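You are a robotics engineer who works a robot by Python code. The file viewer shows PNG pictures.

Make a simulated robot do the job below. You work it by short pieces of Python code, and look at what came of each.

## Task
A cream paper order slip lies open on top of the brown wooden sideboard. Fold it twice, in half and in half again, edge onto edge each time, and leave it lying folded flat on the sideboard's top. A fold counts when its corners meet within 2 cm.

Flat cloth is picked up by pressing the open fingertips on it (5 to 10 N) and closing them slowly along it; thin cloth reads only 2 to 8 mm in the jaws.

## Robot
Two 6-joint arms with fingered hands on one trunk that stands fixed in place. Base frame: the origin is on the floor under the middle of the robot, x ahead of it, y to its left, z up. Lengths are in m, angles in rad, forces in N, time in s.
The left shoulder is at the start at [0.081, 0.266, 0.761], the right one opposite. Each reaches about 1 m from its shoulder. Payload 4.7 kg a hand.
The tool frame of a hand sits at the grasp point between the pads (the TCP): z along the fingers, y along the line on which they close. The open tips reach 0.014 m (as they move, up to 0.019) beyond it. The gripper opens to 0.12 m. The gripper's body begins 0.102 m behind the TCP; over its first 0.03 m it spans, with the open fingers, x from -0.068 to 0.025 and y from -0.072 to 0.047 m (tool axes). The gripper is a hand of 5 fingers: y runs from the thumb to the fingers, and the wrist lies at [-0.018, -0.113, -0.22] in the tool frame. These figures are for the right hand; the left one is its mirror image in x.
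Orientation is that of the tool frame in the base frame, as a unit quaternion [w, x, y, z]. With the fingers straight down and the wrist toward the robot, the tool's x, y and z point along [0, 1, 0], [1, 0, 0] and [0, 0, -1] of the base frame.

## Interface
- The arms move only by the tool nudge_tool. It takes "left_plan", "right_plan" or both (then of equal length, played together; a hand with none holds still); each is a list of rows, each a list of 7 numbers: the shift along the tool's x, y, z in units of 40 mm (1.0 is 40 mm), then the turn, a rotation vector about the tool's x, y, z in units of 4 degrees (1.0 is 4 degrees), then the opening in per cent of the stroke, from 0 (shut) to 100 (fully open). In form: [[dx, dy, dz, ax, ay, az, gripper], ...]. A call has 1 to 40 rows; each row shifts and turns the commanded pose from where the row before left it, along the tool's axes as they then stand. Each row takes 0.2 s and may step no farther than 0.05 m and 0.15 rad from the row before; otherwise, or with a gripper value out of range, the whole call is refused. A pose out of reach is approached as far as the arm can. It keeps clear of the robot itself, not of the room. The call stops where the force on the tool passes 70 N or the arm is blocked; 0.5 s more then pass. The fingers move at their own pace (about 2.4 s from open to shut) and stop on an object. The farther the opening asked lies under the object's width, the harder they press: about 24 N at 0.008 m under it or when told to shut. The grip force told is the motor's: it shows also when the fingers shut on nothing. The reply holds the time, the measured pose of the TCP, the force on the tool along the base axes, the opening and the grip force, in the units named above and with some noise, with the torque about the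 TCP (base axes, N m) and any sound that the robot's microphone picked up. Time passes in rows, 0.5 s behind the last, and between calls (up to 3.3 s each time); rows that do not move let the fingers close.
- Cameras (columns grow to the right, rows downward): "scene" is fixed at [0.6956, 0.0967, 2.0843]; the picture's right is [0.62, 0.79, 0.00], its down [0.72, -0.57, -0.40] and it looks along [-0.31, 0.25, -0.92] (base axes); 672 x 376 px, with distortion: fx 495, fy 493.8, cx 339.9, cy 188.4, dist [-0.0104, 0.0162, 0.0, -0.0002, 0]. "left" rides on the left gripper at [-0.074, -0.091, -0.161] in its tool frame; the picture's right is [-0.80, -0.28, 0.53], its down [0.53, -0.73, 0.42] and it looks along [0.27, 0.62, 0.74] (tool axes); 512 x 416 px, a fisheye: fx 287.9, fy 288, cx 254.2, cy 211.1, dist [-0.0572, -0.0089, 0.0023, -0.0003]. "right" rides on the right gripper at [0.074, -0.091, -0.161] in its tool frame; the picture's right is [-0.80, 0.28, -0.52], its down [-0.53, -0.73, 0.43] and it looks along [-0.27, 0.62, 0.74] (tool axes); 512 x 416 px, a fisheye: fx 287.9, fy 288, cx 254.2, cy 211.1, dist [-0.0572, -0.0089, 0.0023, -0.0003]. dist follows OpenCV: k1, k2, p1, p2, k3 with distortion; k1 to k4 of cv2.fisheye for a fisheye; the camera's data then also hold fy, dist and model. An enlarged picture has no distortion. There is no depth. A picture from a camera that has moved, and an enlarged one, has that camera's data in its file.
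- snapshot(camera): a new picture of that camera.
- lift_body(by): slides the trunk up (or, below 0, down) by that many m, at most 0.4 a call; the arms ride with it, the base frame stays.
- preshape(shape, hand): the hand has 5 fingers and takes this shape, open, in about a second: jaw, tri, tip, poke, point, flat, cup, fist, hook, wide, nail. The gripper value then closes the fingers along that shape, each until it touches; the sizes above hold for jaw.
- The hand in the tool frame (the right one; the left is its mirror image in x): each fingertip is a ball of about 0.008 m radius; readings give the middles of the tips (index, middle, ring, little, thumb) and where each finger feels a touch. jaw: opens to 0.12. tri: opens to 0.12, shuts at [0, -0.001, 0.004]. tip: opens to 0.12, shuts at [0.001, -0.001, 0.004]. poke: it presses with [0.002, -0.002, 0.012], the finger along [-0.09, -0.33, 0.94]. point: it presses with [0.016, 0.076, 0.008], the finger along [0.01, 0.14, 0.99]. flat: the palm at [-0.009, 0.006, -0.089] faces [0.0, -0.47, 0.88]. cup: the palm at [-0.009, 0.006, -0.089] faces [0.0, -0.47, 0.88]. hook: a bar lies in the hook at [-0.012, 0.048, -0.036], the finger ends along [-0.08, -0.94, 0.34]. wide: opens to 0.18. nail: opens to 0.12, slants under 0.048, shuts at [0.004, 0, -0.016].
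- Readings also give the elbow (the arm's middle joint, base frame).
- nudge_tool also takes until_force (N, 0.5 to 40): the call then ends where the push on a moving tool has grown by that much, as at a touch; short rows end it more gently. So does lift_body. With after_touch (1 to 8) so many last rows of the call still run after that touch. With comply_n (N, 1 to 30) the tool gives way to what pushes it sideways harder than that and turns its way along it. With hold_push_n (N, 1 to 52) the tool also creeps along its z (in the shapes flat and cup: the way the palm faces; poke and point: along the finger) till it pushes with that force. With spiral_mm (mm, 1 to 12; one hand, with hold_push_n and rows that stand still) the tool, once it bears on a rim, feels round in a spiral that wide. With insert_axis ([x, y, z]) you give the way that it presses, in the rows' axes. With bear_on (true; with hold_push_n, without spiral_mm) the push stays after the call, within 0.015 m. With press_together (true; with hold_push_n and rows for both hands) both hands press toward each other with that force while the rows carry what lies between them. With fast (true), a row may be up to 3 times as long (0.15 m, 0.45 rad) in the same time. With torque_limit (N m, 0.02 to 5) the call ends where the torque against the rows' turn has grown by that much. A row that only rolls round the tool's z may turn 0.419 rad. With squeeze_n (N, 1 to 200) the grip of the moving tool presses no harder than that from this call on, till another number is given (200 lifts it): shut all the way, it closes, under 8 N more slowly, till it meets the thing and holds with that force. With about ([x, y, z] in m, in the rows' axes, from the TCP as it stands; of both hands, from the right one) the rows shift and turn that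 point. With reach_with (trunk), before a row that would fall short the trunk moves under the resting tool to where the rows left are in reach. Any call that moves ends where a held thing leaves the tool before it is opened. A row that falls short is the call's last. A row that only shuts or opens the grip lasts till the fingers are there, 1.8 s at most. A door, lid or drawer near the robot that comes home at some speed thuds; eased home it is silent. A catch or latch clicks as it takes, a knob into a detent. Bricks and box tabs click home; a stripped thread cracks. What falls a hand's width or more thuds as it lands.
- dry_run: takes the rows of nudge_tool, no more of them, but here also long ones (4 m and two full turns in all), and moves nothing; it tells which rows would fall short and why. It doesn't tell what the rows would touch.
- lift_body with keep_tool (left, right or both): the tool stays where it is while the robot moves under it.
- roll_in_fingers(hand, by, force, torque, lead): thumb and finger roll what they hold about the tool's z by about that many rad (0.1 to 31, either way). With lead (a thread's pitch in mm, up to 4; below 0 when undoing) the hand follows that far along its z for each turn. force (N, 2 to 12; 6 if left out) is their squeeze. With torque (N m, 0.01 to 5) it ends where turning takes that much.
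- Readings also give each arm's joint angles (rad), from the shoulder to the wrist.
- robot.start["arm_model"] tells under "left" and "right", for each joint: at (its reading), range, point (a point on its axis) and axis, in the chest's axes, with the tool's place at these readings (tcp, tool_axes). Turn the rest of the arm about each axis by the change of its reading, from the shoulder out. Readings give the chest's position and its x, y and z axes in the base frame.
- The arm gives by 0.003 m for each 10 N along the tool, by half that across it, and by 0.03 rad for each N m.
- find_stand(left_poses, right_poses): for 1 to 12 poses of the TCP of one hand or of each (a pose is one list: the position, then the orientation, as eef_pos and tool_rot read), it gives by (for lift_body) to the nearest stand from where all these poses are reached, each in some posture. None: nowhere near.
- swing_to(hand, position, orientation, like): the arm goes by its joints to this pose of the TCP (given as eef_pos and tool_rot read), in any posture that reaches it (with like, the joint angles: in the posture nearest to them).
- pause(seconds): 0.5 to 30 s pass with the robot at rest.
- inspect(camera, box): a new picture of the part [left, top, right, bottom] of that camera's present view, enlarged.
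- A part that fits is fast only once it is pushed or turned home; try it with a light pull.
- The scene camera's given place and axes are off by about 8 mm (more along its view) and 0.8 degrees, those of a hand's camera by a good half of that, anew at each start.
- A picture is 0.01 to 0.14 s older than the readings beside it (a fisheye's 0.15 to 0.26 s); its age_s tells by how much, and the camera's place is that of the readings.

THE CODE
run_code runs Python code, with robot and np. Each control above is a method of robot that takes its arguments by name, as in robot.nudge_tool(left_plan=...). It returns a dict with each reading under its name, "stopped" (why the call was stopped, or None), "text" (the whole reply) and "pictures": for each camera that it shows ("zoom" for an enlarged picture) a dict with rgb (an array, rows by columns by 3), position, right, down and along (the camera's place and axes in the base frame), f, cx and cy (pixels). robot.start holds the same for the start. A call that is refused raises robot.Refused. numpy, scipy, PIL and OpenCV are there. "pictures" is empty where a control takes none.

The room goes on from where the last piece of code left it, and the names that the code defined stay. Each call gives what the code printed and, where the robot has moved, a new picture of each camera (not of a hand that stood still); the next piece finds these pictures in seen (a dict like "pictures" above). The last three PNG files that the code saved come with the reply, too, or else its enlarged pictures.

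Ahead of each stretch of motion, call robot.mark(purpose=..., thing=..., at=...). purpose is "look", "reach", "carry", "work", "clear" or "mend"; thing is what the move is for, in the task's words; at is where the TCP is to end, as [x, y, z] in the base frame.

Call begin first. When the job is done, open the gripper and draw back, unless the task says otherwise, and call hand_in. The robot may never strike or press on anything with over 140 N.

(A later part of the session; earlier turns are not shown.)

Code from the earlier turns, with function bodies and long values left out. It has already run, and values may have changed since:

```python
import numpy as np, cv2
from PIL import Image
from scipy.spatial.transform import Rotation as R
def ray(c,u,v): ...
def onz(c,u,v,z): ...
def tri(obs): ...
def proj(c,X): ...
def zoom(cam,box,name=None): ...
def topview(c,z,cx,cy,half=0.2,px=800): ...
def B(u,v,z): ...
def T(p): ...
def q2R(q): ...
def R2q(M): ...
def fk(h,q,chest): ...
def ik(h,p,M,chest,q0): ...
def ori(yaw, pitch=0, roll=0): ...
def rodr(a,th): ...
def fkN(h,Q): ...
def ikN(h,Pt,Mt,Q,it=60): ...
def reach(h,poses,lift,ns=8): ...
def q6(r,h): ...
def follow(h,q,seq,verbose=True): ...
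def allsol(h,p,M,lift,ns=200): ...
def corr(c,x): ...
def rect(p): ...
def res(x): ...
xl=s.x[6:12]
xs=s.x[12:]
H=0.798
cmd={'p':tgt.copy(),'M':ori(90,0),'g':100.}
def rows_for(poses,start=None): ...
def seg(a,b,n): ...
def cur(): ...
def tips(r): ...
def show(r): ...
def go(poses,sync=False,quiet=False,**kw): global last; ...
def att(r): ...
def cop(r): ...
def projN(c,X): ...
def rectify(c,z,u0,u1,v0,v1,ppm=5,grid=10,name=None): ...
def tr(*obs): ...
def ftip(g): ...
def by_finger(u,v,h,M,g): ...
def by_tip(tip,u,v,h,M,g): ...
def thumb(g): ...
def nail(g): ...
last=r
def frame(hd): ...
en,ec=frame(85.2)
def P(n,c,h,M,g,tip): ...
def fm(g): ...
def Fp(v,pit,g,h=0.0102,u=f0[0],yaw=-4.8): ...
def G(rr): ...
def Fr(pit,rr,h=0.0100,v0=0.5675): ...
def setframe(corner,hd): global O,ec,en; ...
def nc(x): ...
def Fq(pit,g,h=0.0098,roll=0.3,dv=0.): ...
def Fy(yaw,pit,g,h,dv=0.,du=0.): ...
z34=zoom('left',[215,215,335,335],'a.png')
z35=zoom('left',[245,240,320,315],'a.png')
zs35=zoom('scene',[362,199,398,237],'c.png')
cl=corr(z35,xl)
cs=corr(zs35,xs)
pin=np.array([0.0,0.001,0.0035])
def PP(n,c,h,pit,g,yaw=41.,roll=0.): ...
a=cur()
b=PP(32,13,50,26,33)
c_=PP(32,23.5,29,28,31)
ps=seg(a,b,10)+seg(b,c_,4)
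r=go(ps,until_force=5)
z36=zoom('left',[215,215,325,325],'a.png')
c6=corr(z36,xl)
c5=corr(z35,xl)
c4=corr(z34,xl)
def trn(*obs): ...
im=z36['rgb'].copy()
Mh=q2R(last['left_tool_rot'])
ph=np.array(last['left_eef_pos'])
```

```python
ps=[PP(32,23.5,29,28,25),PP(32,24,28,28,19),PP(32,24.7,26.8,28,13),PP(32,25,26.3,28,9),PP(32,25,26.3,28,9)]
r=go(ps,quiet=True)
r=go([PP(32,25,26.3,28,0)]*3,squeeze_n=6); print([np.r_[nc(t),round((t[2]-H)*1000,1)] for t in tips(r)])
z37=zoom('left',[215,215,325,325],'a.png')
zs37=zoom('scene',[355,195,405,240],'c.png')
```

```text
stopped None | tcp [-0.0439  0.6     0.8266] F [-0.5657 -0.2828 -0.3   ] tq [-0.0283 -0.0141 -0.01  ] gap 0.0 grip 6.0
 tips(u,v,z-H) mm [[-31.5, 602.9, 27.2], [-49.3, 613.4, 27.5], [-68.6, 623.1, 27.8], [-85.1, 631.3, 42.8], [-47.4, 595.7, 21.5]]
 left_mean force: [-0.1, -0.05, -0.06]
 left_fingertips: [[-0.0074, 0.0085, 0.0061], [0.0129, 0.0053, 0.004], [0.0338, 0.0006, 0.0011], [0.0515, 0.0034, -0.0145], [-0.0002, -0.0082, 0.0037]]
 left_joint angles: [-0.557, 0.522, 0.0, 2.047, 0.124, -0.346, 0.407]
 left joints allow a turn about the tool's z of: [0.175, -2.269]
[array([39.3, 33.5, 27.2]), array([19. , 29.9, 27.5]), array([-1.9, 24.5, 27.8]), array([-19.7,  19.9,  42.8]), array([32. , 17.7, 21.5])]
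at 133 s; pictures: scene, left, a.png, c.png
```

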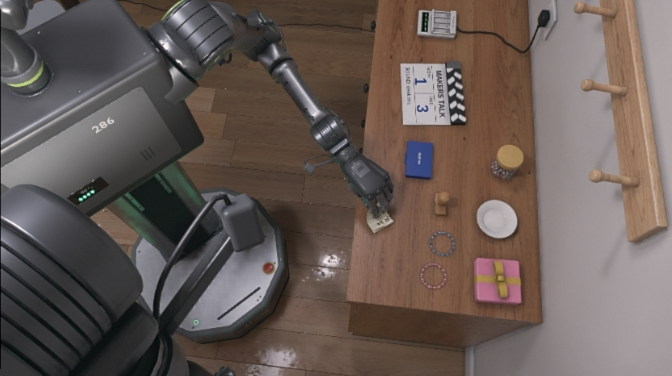

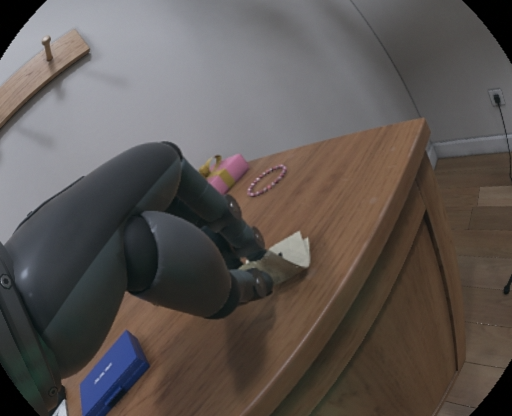

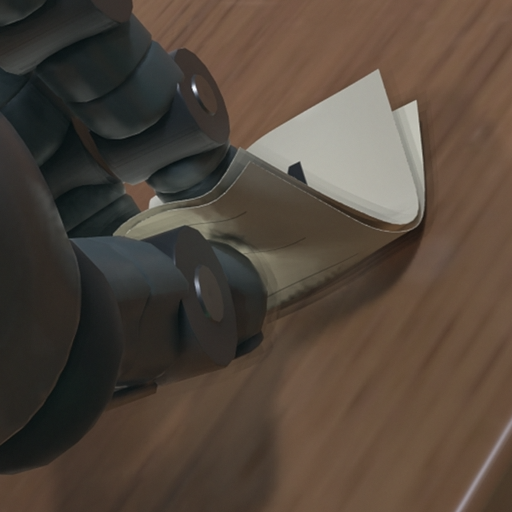

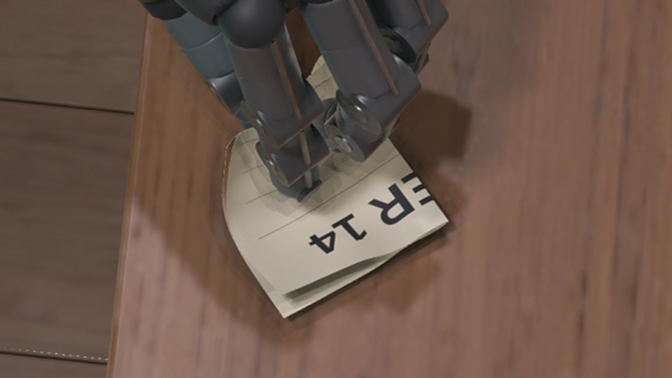

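```python
cs=corr(zs37,xs);cl=corr(z37,xl)
A=T(onz(cs,285,318,H+0.0015));Bq=T(onz(cs,448,222,H+0.0015));A2=T(onz(cl,417,100,H+0.0015));print(A,Bq,A2,np.linalg.norm(A-Bq))
hd=np.degrees(np.arctan2(Bq[1]-A[1],A[0]-Bq[0]));print(hd)
setframe((A[:2]+A2[:2])/2,hd)
M0=cmd['M'].copy(); p0=T(cmd['p']+M0@pin); print('pinch',nc(p0),p0[2]-H)
n0,c0_=nc(p0); h0=(p0[2]-H)*1000
def Mth(th): return R.from_rotvec(-np.radians(th)*B(en[0],en[1],0)).as_matrix()@M0
def PT(n,c,h,th,g=0.): return P(n/1000,c/1000,h/1000,Mth(th),float(g),pin)
d=np.array([c0_-75.3,h0-1.5]); ps=[]
for be in np.linspace(0,54,11)[1:]:
    s_,k_=np.sin(np.radians(be)),np.cos(np.radians(be))
    q=np.array([d[0]*k_+d[1]*s_,-d[0]*s_+d[1]*k_])
    ps.append(PT(n0,75.3+q[0],1.5+q[1],be))
print(75.3+q[0],1.5+q[1])
robot.mark(purpose='work',thing='order slip',at=PT(n0,62,17,60)[0].tolist())
r=go(ps); print(att(r),[np.r_[nc(t),round((t[2]-H)*1000,1)] for t in tips(r)])
z38=zoom('left',[220,215,330,325],'a.png')
zs38=zoom('scene',[355,195,405,240],'c.png')
```

```text
[0.0103 0.6032 0.7995] [-0.0285  0.6531  0.7995] [0.0149 0.6107 0.7995] 0.0632182069414358
52.12481365666047
pinch [32.6 28.2] 0.02629999999999999
67.6789360775232 54.18177469191335
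stopped None | tcp [-0.011   0.6269  0.8568] F [ 0.4243 -0.5657 -0.2   ] tq [-0.0283 -0.     -0.01  ] gap 0.0 grip 6.4
 tips(u,v,z-H) mm [[-4.3, 625.9, 49.3], [-19.4, 638.1, 55.7], [-33.3, 651.0, 63.3], [-38.5, 668.7, 78.2], [-17.3, 620.5, 59.0]]
 left_fingertips: [[-0.0068, 0.0074, 0.0059], [0.0132, 0.0038, 0.0039], [0.0331, 0.0009, 0.0002], [0.0515, 0.0034, -0.0145], [-0.0002, -0.0082, 0.0037]]
 left_joint angles: [0.044, 0.553, 0.0, 2.019, 0.41, -1.826, 0.168]
 left joints allow a turn about the tool's z of: [1.396, -0.698]
[ 41.7  -25.39   8.85] [array([36.6, 73.6, 49.3]), array([17.8, 69.2, 55.7]), array([-1. , 66.1, 63.3]), array([-18.1,  73. ,  78.2]), array([32.9, 60. , 59. ])]
at 136 s; pictures: scene, left, a.png, c.png
```

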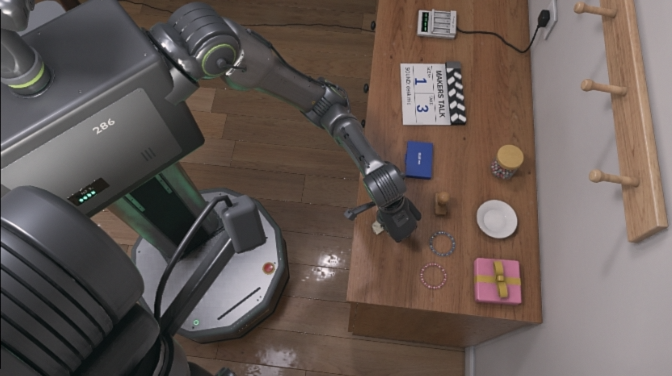

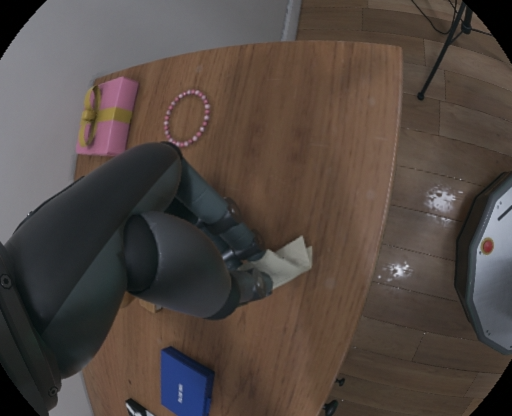

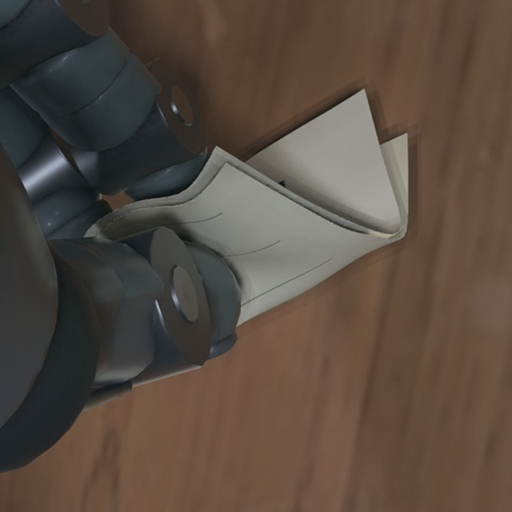

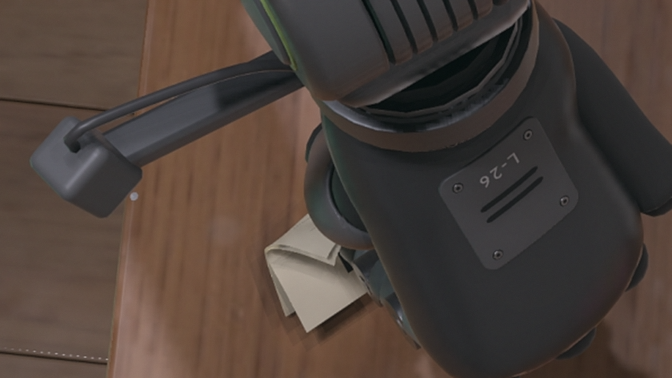

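```python
cs=corr(zs38,xs);cl=corr(z38,xl)
print('far lower',trn((cl,408,133),(cs,286,316)))
print('far upper',trn((cl,365,88),(cs,307,332)))
print('flap outer',trn((cl,226,161),(cs,339,247)),'inner',trn((cl,216,146),(cs,335,265)))
print('fold',trn((cl,402,237),(cs,264,250)))
print('cam',nc(T(cl['position'])),cl['position'][2]-H)
for h in (0.0015,0.006): print(nc(T(onz(cl,408,133,H+h))),nc(T(onz(cs,286,316,H+h))))
for h in (0.02,0.03): print([nc(T(onz(cl,u,v,H+h))) for u,v in [(402,237),(345,265),(240,322)]])
```

```text
far lower (array([62.6, 71.2,  5.8]), np.float64(1.4))
far upper (array([62.2, 81.6, 16.1]), np.float64(1.3))
flap outer (array([52.6, 76.8, 66.3]), np.float64(1.4)) inner (array([56.1, 80.5, 70.4]), np.float64(0.9))
fold (array([64.3, 56.6, 37.7]), np.float64(1.2))
cam [134.9  70.4] 0.22981371299001685
[59.9 70.7] [62.9 70.8]
[61.3 70.7] [63.9 71.9]
[array([56.7, 54.5]), array([44.4, 53.7]), array([19.8, 51.1])]
[array([60.4, 55.3]), array([48.7, 54.5]), array([25.3, 52. ])]
at 136 s; pictures: none, as the robot has not moved
```

```python
ps=[]
for s in np.linspace(0,1,10)[1:]:
    be=np.radians(62*(1-s)); fa=np.radians(123+9*s)
    hc,hh=70.7-35.6*np.cos(be),1.6+35.6*np.sin(be)+2*s
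    ps.append(PT(n0+2*s,hc-25.2*np.cos(fa),hh+25.2*np.sin(fa),54+5*s))
print(robot.dry_run(left_plan=rows_for(ps))['text'])
r=go(ps,until_force=5); print(att(r),[np.r_[nc(t),round((t[2]-H)*1000,1)] for t in tips(r)])
z39=zoom('left',[215,195,325,305],'a.png')
zs39=zoom('scene',[358,203,403,243],'c.png')
rectify(corr(z39,xl),H+0.002,-80,40,560,670,ppm=6,name='b.png');
```

```text
every row is in reach
left fingertips at the last pose, as now bent (base frame): [[0.423, 0.445, 0.814], [0.422, 0.464, 0.82], [0.422, 0.483, 0.829], [0.432, 0.498, 0.842], [0.412, 0.45, 0.824]]
stopped None | tcp [-0.0204  0.615   0.8233] F [ 0.5657 -0.     -0.5   ] tq [-0.0141  0.0141 -0.02  ] gap 0.0 grip 5.9
 tips(u,v,z-H) mm [[-14.3, 613.5, 15.5], [-29.0, 626.0, 22.2], [-42.4, 639.3, 30.0], [-46.6, 657.8, 44.3], [-26.6, 608.6, 26.2]]
 left_fingertips: [[-0.0068, 0.0074, 0.0059], [0.0132, 0.0038, 0.0039], [0.0331, 0.0009, 0.0002], [0.0515, 0.0034, -0.0145], [-0.0002, -0.0082, 0.0037]]
 left_joint angles: [0.033, 0.499, 0.0, 1.944, 0.349, -1.833, 0.103]
 left joints allow a turn about the tool's z of: [1.396, -0.873]
[ 41.19 -29.95   9.31] [array([40.3, 58.2, 15.5]), array([21.4, 54.2, 22.2]), array([ 2.7, 51.8, 30. ]), array([-14.5,  59.8,  44.3]), array([36.6, 45.4, 26.2])]
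at 138 s; pictures: scene, left, a.png, c.png, b.png
```

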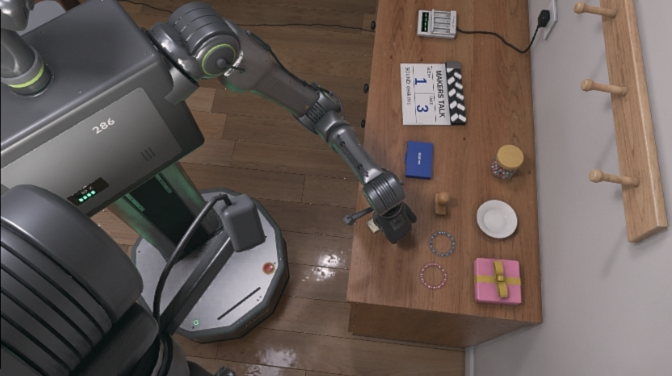

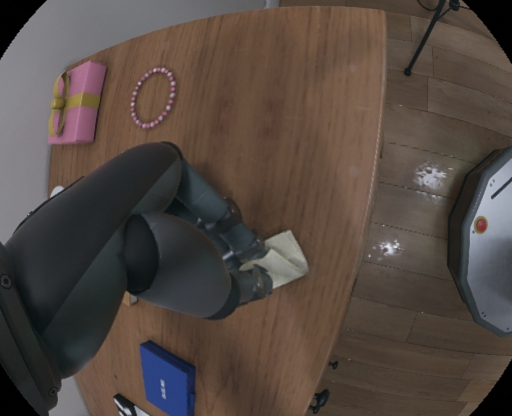

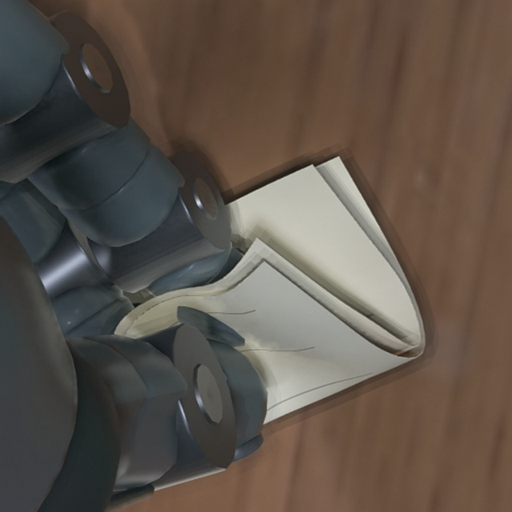

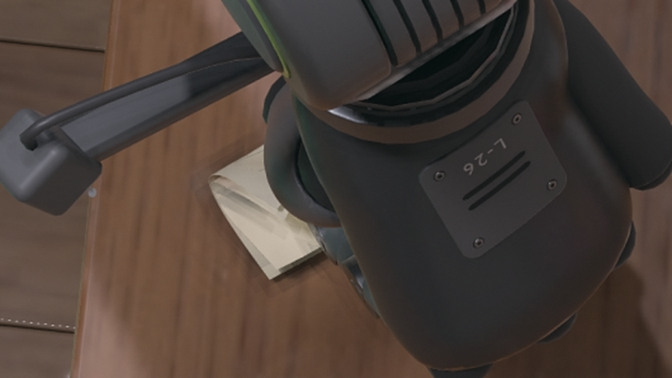

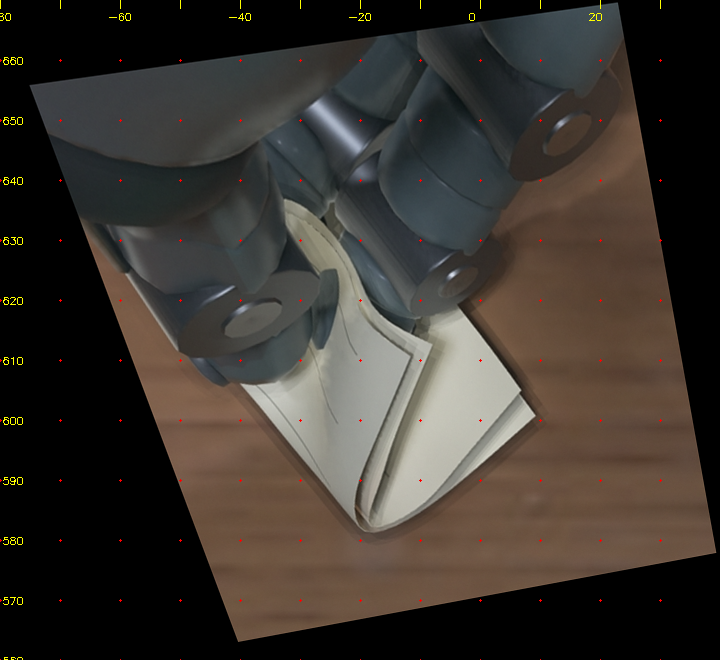

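```python
cs=corr(zs39,xs);cl=corr(z39,xl)
print('far lower',trn((cl,339,156),(cs,271,280)),'upper',trn((cl,314,165),(cs,277,268)))
print('fold',trn((cl,420,355),(cs,210,179)))
print('cam',nc(T(cl['position'])),cl['position'][2]-H)
print('far lower',nc(T(onz(cl,339,156,H+0.0015))),'far edge',nc(T(onz(cl,228,203,H+0.004))))
for h in (0.004,0.008,0.012): print(h,[nc(T(onz(cl,u,v,H+h))) for u,v in [(420,355),(266,423),(154,489),(105,510)]])
for h in (0.022,0.026,0.030,0.034): print(h,[nc(T(onz(cl,u,v,H+h))) for u,v in [(263,260),(259,239),(222,293),(170,296),(116,332)]])
z=zoom('left',[225,240,315,320],'a.png')
```

```text
far lower (array([62.7, 68.9, -4. ]), np.float64(0.2)) upper (array([61.6, 69.2,  5.8]), np.float64(0.1))
fold (array([62.5, 34.9,  2.4]), np.float64(0.6))
cam [138.8  68. ] 0.1969842751177333
far lower [64.6 68.8] far edge [43.8 69.9]
0.004 [array([62.8, 34.7]), array([32. , 33.6]), array([ 5.5, 30. ]), array([-6.2, 29.6])]
0.008 [array([64.3, 35.4]), array([34.2, 34.3]), array([ 8.3, 30.8]), array([-3.2, 30.4])]
0.012 [array([65.9, 36.1]), array([36.4, 35. ]), array([11.1, 31.6]), array([-0.2, 31.2])]
0.022 [array([53.8, 59.6]), array([54.7, 62.7]), array([44.9, 57.6]), array([36.2, 60.6]), array([24.1, 59. ])]
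0.026 [array([55.7, 59.8]), array([56.6, 62.8]), array([47. , 57.9]), array([38.6, 60.7]), array([26.8, 59.2])]
0.03 [array([57.6, 60. ]), array([58.6, 63. ]), array([49.2, 58.1]), array([40.9, 60.9]), array([29.4, 59.4])]
0.034 [array([59.6, 60.2]), array([60.5, 63.1]), array([51.3, 58.3]), array([43.3, 61.1]), array([32. , 59.6])]
at 138 s; pictures: a.png
```

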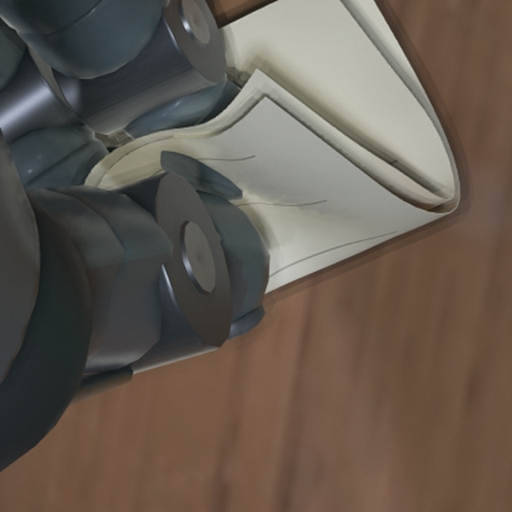

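```python
def th_(g): return np.array([0.0,-(0.0006*g+(0.0082 if g==0 else 0.009)),0.0037])
def TH(n,c,h,pit,roll,g,yaw=41.5): return P(n/1000,c/1000,h/1000,ori(yaw,pit,roll),float(g),th_(g))
print(np.degrees(R.from_matrix(cmd['M'].T@ori(46.5,-30,10.7)).as_rotvec()))
e_=R.from_matrix(ori(0,0,0).T@cmd['M']).as_euler('ZXY',degrees=True); print(e_)
y0,pi0,ro0=e_[0],-e_[1],e_[2]; print(np.abs(ori(y0,pi0,ro0)-cmd['M']).max())
print(nc(T(cmd['p']+cmd['M']@th_(0))),T(cmd['p']+cmd['M']@th_(0))[2]-H)
```

```text
[-0.9869  2.5501  4.8589]
[40.7735 30.054  11.0157]
2.220446049250313e-16
[36.1 44.1] 0.02676484081960162
at 138 s; pictures: none, as the robot has not moved
```

```python
ps=[TH(36.4,45.5,25.3,-29,10,0),TH(36.7,46.6,24.3,-26,8.5,0),TH(37,47.5,23.6,-20,6.5,5),TH(37.2,48.3,22.6,-14,4.5,10),TH(37.4,49,21.5,-10,3,15),TH(37.5,49.5,20.3,-7,2,20),
    TH(37.5,50,19,-5,1,24),TH(37.5,50.4,17.5,-3,0,24),TH(37.5,50.7,16,-1.5,0,24),TH(37.5,51,15,-1,0,24),TH(37.5,51,15,-1,0,24)]
r=go(ps,squeeze_n=200); print(att(r),[np.r_[nc(t),round((t[2]-H)*1000,1)] for t in tips(r)])
z40=zoom('left',[220,235,330,345],'a.png')
zs40=zoom('scene',[358,200,403,240],'c.png')
rectify(corr(z40,xl),H+0.002,-80,40,560,670,ppm=6,name='b.png');
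```

```text
stopped None | tcp [-0.0047  0.6305  0.8164] F [ 0.4243 -0.4243  0.5   ] tq [0.0566 0.0141 0.03  ] gap 0.0295 grip 0.0
 tips(u,v,z-H) mm [[14.7, 642.2, 13.4], [1.1, 655.9, 13.1], [-13.7, 669.7, 17.5], [-24.4, 683.9, 31.6], [-20.2, 612.4, 16.4]]
 left_fingertips: [[-0.0065, 0.0218, 0.0045], [0.0127, 0.0229, 0.0047], [0.0329, 0.0232, 0.0001], [0.0503, 0.0262, -0.0142], [-0.0005, -0.0238, 0.0026]]
 left_joint angles: [-0.223, 0.599, 0.0, 2.04, 0.443, -1.14, 0.274]
 left joints allow a turn about the tool's z of: [2.094, -1.571]
[41.93 -1.39 -0.37] [array([35.4, 98.6, 13.4]), array([16.3, 96.3, 13.1]), array([-3.7, 93.1, 17.5]), array([-21.5,  93.3,  31.6]), array([37.6, 52.7, 16.4])]
at 140 s; pictures: scene, left, a.png, c.png, b.png
```

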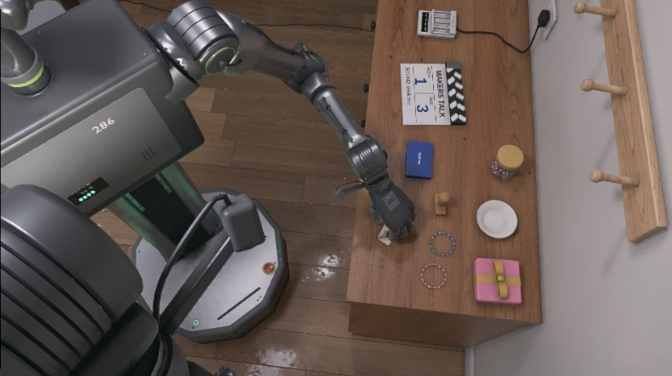

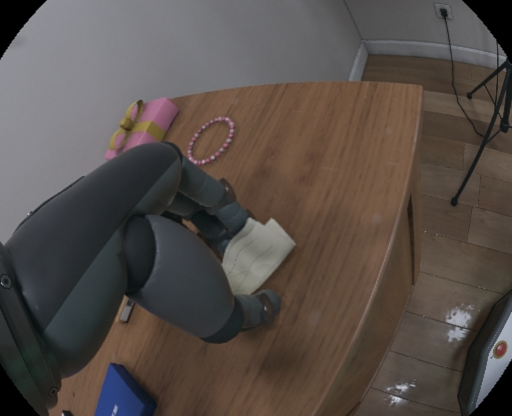

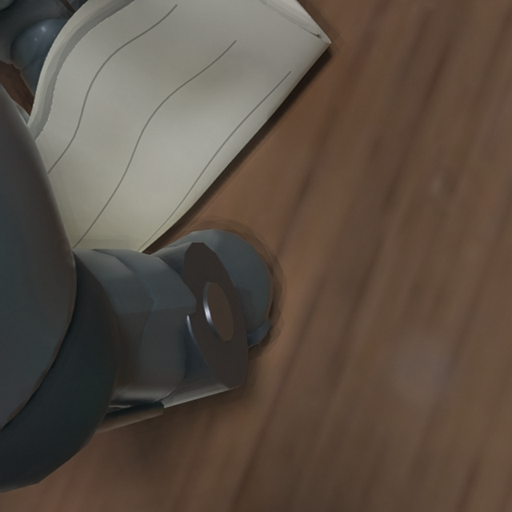

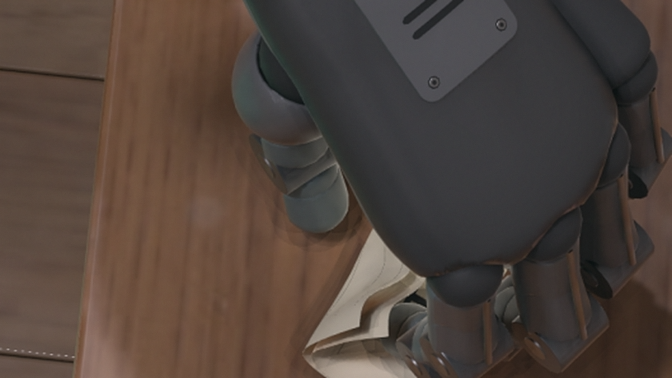

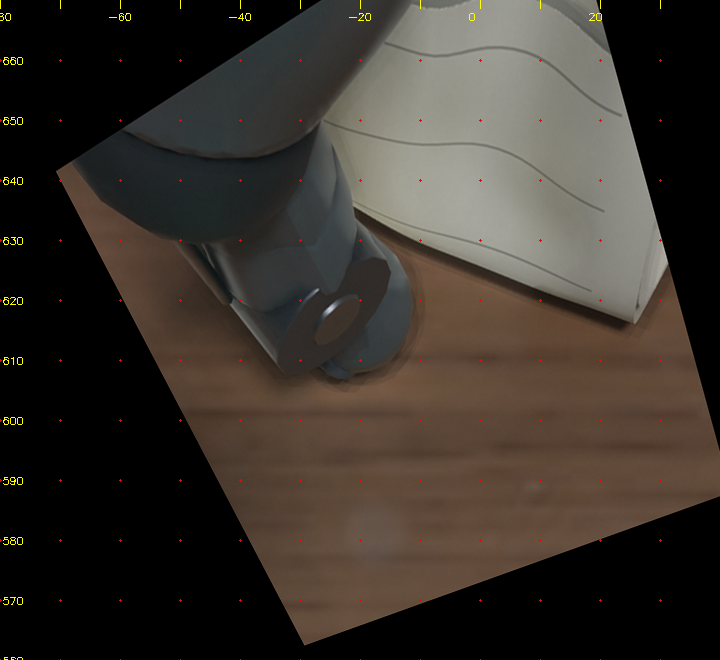

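```python
z41=zoom('left',[205,200,305,300],'a.png')
zs41=zoom('scene',[368,215,408,252],'c.png')
rectify(corr(z41,xl),H+0.002,-50,70,590,700,ppm=6,name='b.png');
```

```text
at 140 s; pictures: a.png, c.png, b.png
```

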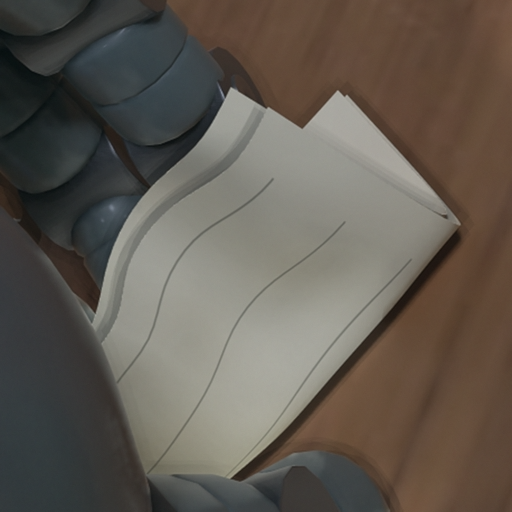

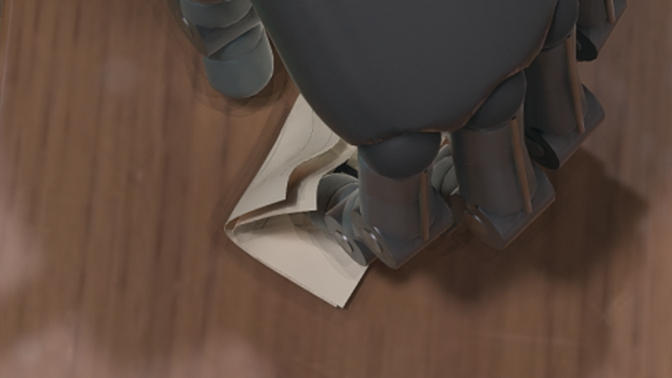

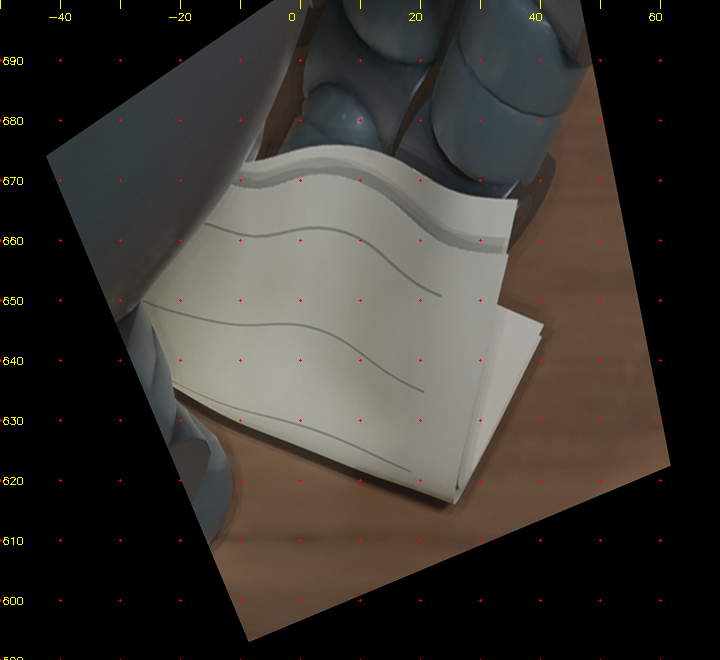

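```python
O=np.array([0.026,0.6163]); en,ec=frame(90+22.7); O=O-0.062*en   # origin: left end of the second crease
print([np.r_[nc(t),round((t[2]-H)*1000,1)] for t in tips(last)])
ind=np.array([-0.0065,0.0225,0.0045])
def IN(n,c,h,yaw,pit,roll,g=24): return P(n/1000,c/1000,h/1000,ori(yaw,pit,roll),float(g),ind+[0,0.0006*(g-24),0])
ps=[IN(42,22,17,41,-2,0),IN(42,26,22,40,-3,0),IN(42,30,28,38,-4,0),IN(42,34,35,36,-5,0),IN(42,36,43,34,-6,0),IN(42,34,51,31,-7,0),IN(42,28,57,28,-8,0),IN(42,20,60,25,-8,0)]
robot.mark(purpose='reach',thing='order slip',at=ps[-1][0].tolist())
r=go(ps); print(att(r),[np.r_[nc(t),round((t[2]-H)*1000,1)] for t in tips(r)])
z42=zoom('left',[215,210,325,320],'a.png')
zs42=zoom('scene',[365,212,410,252],'c.png')
rectify(corr(z42,xl),H+0.002,-60,60,590,700,ppm=6,name='b.png');
```

```text
[array([41.6, 19.6, 13.4]), array([23.8, 26.9, 13.1]), array([ 4.8, 34. , 17.5]), array([-10.6,  42.9,  31.6]), array([ 20.9, -21.5,  16.4])]
stopped None | tcp [0.0005 0.6253 0.8657] F [-0.0707  0.3536 -0.4   ] tq [ 0.0212 -0.0212  0.    ] gap 0.0295 grip 0.1
 tips(u,v,z-H) mm [[15.3, 641.5, 60.2], [-1.6, 650.6, 59.8], [-19.5, 660.1, 64.2], [-33.1, 672.0, 77.9], [-9.3, 603.4, 68.5]]
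 left_fingertips: [[-0.0065, 0.0218, 0.0045], [0.0127, 0.0229, 0.0047], [0.0329, 0.0232, 0.0001], [0.0503, 0.0262, -0.0142], [-0.0005, -0.0238, 0.0026]]
 left_joint angles: [-0.112, 0.599, 0.0, 2.162, 0.349, -1.538, 0.607]
 left joints allow a turn about the tool's z of: [2.269, -0.698]
[25.26 -8.17 -0.14] [array([42.4, 19.1, 60.2]), array([23.3, 21. , 59.8]), array([ 3.2, 22.8, 64.2]), array([-14. ,  28.6,  77.9]), array([ 34.4, -25.5,  68.5])]
at 142 s; pictures: scene, left, a.png, c.png, b.png
```

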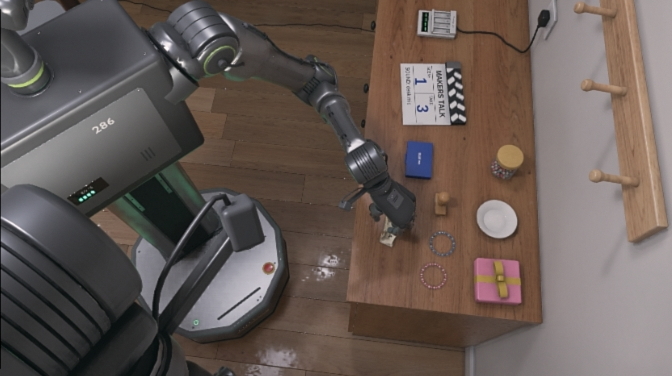

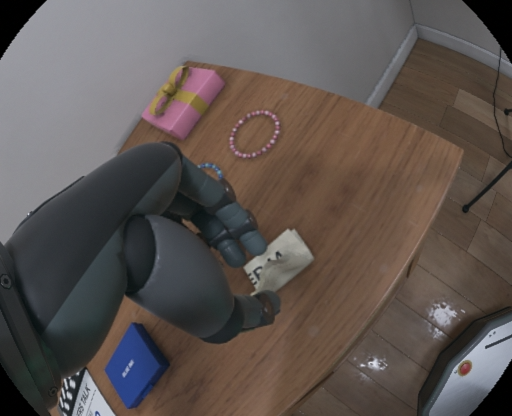

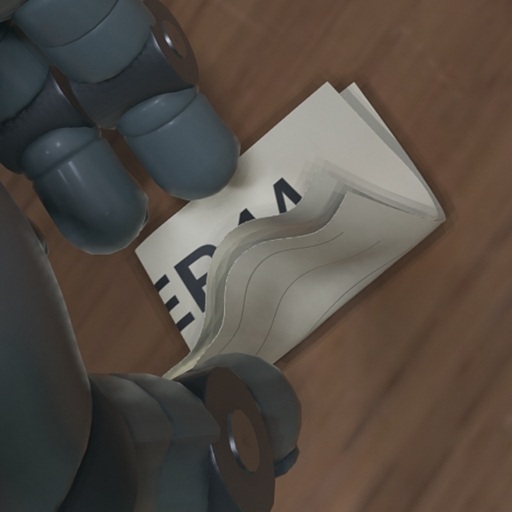

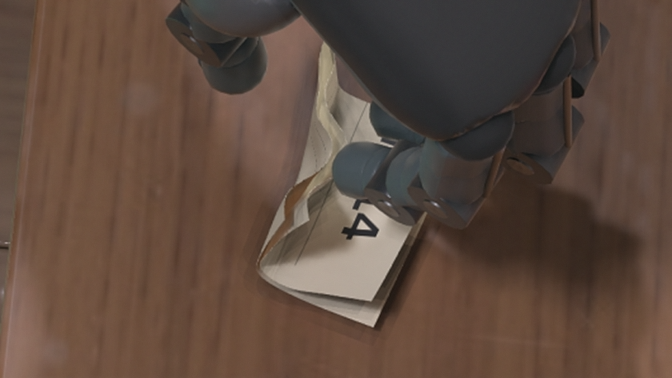

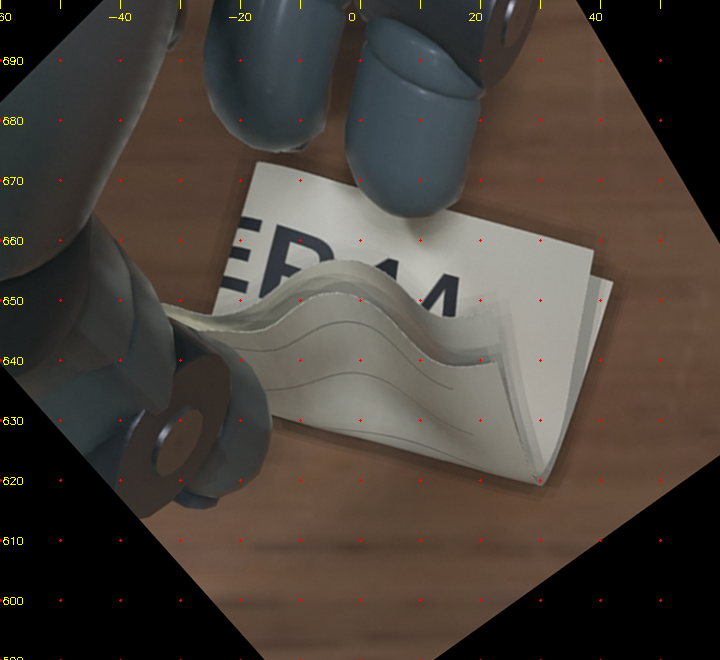

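```python
O=np.array([0.0303,0.619]); en,ec=frame(90+16); O=O-0.062*en
yw2=19.
ps=seg(cur(),IN(39,30,34,yw2,-10,0.3,34),4)+seg(IN(39,30,34,yw2,-10,0.3,34),IN(39,28,7,yw2,-10,0.3,34),9)
ps=[(p,M,34.) for p,M,g in ps]
robot.mark(purpose='reach',thing='order slip',at=ps[-1][0].tolist())
r=go(ps,until_force=4); print(att(r),cop(r),[np.r_[nc(t),round((t[2]-H)*1000,1)] for t in tips(r)])
z43=zoom('left',[210,205,320,315],'a.png')
zs43=zoom('scene',[365,212,410,252],'c.png')
rectify(corr(z43,xl),H+0.002,-60,60,590,700,ppm=6,name='b.png');
```

```text
stopped stopped in row 13 (left hand): the force on the tool changed by as much as was asked; the commanded pose now lies on the row's line, as far along as the tool got | tcp [0.002  0.6313 0.8192] F [-0.9899 -0.4243  2.6   ] tq [ 0.0636 -0.0778 -0.02  ] gap 0.0408 grip 0.1
 tips(u,v,z-H) mm [[16.7, 653.7, 11.7], [-0.9, 661.5, 12.6], [-19.8, 668.7, 16.2], [-34.3, 680.1, 29.3], [-8.0, 603.7, 23.4]]
 left_fingertips: [[-0.0065, 0.0273, 0.0048], [0.0127, 0.0286, 0.0037], [0.033, 0.0285, 0.0001], [0.0505, 0.032, -0.0138], [0.0002, -0.0293, 0.003]]
 left_joint angles: [-0.108, 0.51, 0.0, 2.046, 0.257, -1.499, 0.618]
 left joints allow a turn about the tool's z of: [2.269, -0.873]
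 stopped in row 13 (left hand): the force on the tool changed by as much as was asked; the commanded pose now lies on the row's line, as far along as the tool got
[ 19.4  -10.12   0.13] [0.0352 0.0268] [array([39.4, 29.6, 11.7]), array([20.3, 32.2, 12.6]), array([ 0.1, 34. , 16.2]), array([-17. ,  40.9,  29.3]), array([ 29.4, -25.3,  23.4])]
at 146 s; pictures: scene, left, a.png, c.png, b.png
```

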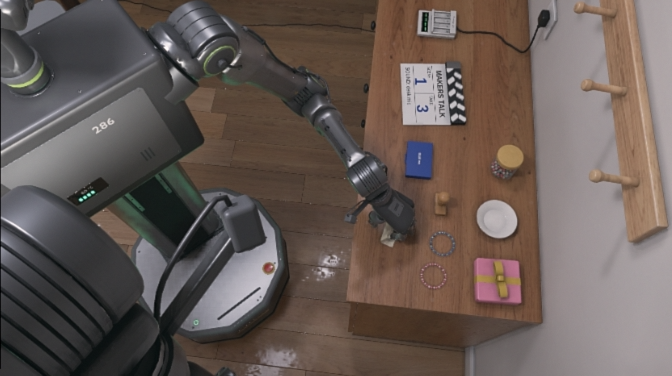

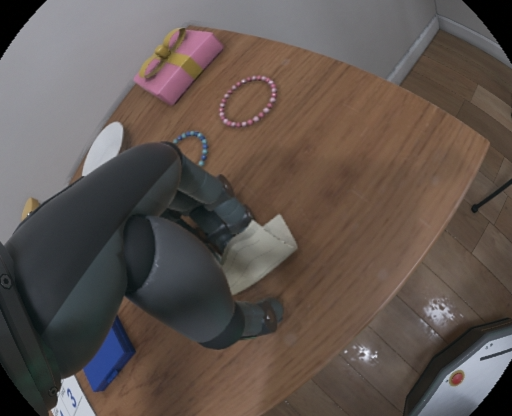

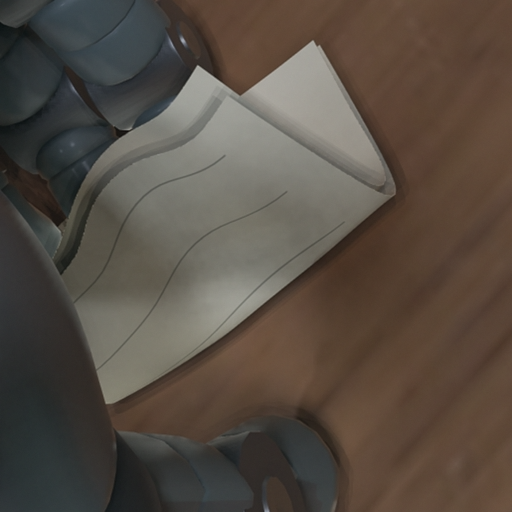

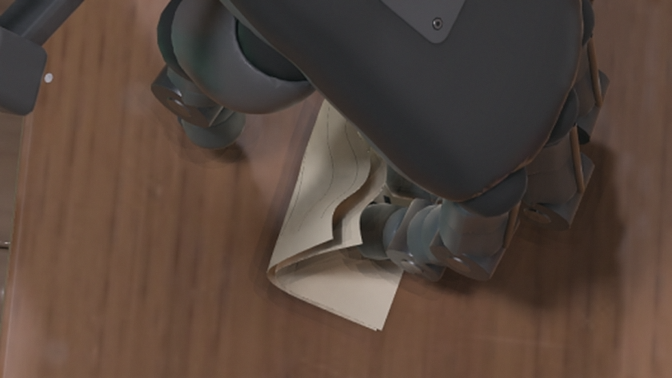

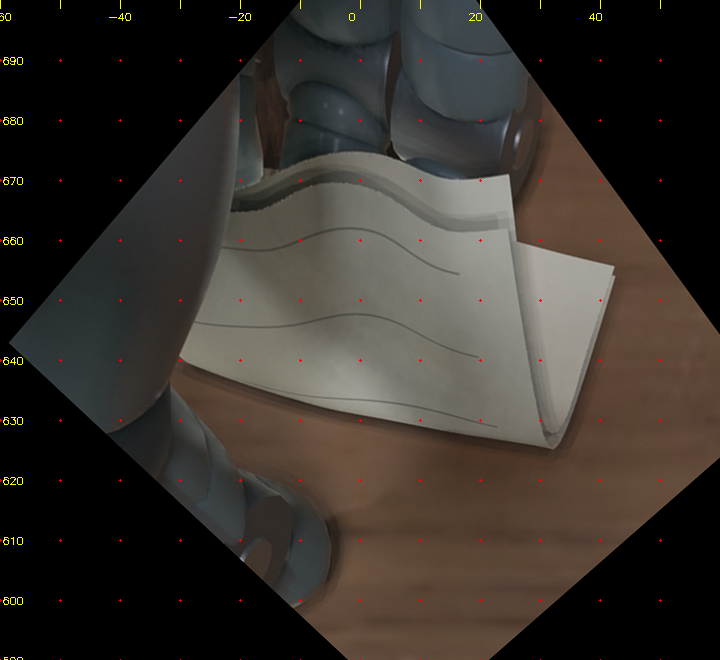

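```python
f0=tips(last)[:2].mean(0); print(f0)
def Fz(pit,g,h=0.0103,roll=-0.4,dc_=0.):
    x=f0[:2]+ec*(0.007*np.radians(-10-pit)+dc_-0.001)
    return by_tip(np.array([0.003,0.0006*g+(0.0076 if g>22 else 0.0062),0.004]),x[0],x[1],h,ori(yw2,pit,roll),float(g))
ps=[Fz(-12,34),Fz(-16,31),Fz(-20,27),Fz(-23,24),Fz(-25,21),Fz(-26,18),Fz(-25,15),Fz(-23,15),Fz(-21,15),Fz(-21,15)]
robot.mark(purpose='work',thing='order slip',at=ps[-1][0].tolist())
r=go(ps); print(att(r),cop(r),[np.r_[nc(t),round((t[2]-H)*1000,1)] for t in tips(r)])
z44=zoom('left',[215,210,325,320],'a.png')
zs44=zoom('scene',[365,212,410,252],'c.png')
rectify(corr(z44,xl),H+0.002,-60,60,590,700,ppm=6,name='b.png');
```

```text
[0.0079 0.6576 0.8101]
stopped None | tcp [0.0074 0.6438 0.817 ] F [-0.4243  0.8485  0.4   ] tq [-0.     -0.0141  0.03  ] gap 0.0153 grip 2.4
 tips(u,v,z-H) mm [[17.0, 650.6, 10.6], [0.1, 660.4, 11.2], [-19.5, 665.0, 14.3], [-33.3, 678.9, 26.2], [4.4, 632.8, 21.3]]
 left_fingertips: [[-0.0067, 0.012, 0.0044], [0.0124, 0.0151, 0.0024], [0.0324, 0.012, 0.0001], [0.0499, 0.0156, -0.0142], [-0.0008, -0.0115, 0.002]]
 left_joint angles: [0.007, 0.567, 0.0, 1.906, 0.435, -1.627, 0.609]
 left joints allow a turn about the tool's z of: [2.094, -0.698]
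[ 19.39 -21.25  -0.41] [ 0.0502 -0.0297] [array([40.5, 26.7, 10.6]), array([21.6, 31.4, 11.2]), array([ 1.5, 30.5, 14.3]), array([-15.6,  40. ,  26.2]), array([33.3,  6.1, 21.3])]
at 149 s; pictures: scene, left, a.png, c.png, b.png
```

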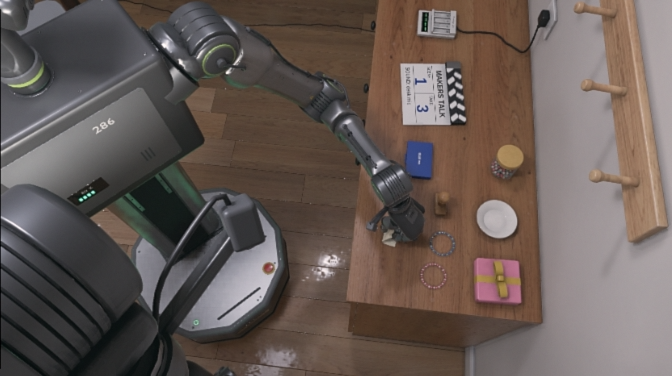

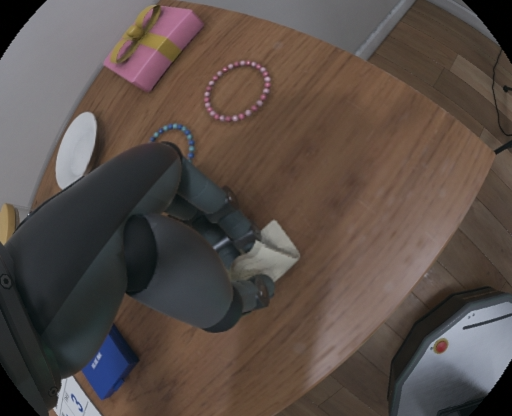

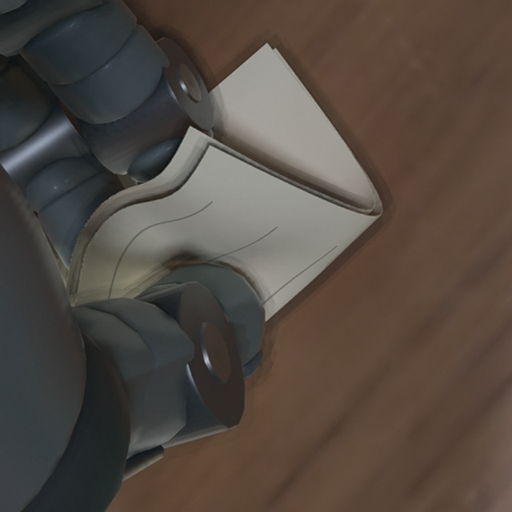

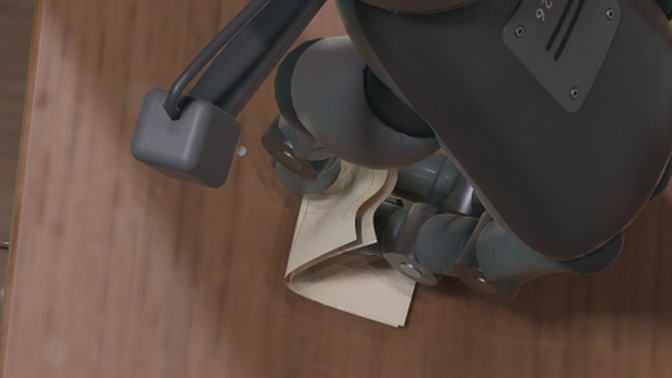

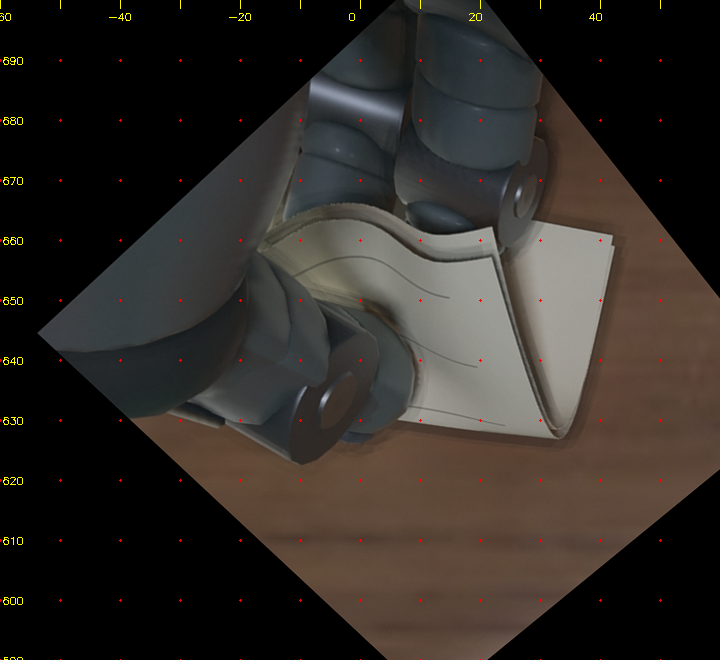

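```python
fr=np.array([0.003,0.0135,0.0034]); a=cur(); fx=T(a[0]+a[1]@fr); print(fx)
ps=[by_tip(fr,fx[0],fx[1],fx[2]-H+dz,ori(yw2,pit,-0.4),15.) for pit,dz in [(-20,-0.001),(-18,-0.0012),(-15,-0.0012),(-12,-0.0012),(-10,-0.0012),(-8,-0.0012),(-6,-0.0012),(-6,-0.0012),(-6,-0.0012)]]
r=go(ps); print(att(r),cop(r),[np.r_[nc(t),round((t[2]-H)*1000,1)] for t in tips(r)])
z45=zoom('left',[215,210,325,320],'a.png')
zs45=zoom('scene',[365,212,410,252],'c.png')
rectify(corr(z45,xl),H+0.002,-60,60,590,700,ppm=6,name='b.png');
```

```text
[0.0076 0.6566 0.8095]
stopped None | tcp [0.0064 0.6413 0.8144] F [-0.0707 -0.6364  5.9   ] tq [ 0.0424  0.0141 -0.02  ] gap 0.0113 grip 0.9
 tips(u,v,z-H) mm [[15.7, 649.0, 11.2], [-1.5, 657.2, 11.0], [-21.2, 660.9, 15.1], [-36.0, 670.8, 28.1], [0.4, 627.4, 15.0]]
 left_mean force: [-0.45, -0.54, 4.88]
 left_fingertips: [[-0.0061, 0.0108, 0.0041], [0.0128, 0.0129, 0.0039], [0.0326, 0.0094, 0.0], [0.0497, 0.0124, -0.0136], [0.0011, -0.0149, 0.003]]
 left_joint angles: [-0.127, 0.497, 0.0, 2.03, 0.211, -1.401, 0.618]
 left joints allow a turn about the tool's z of: [2.443, -1.047]
[19.42 -6.12 -0.6 ] [-0.0031  0.0107] [array([39.7, 24.8, 11.2]), array([20.9, 28. , 11. ]), array([ 0.9, 26.1, 15.1]), array([-16. ,  31.5,  28.1]), array([30.9, -0.2, 15. ])]
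at 151 s; pictures: scene, left, a.png, c.png, b.png
```

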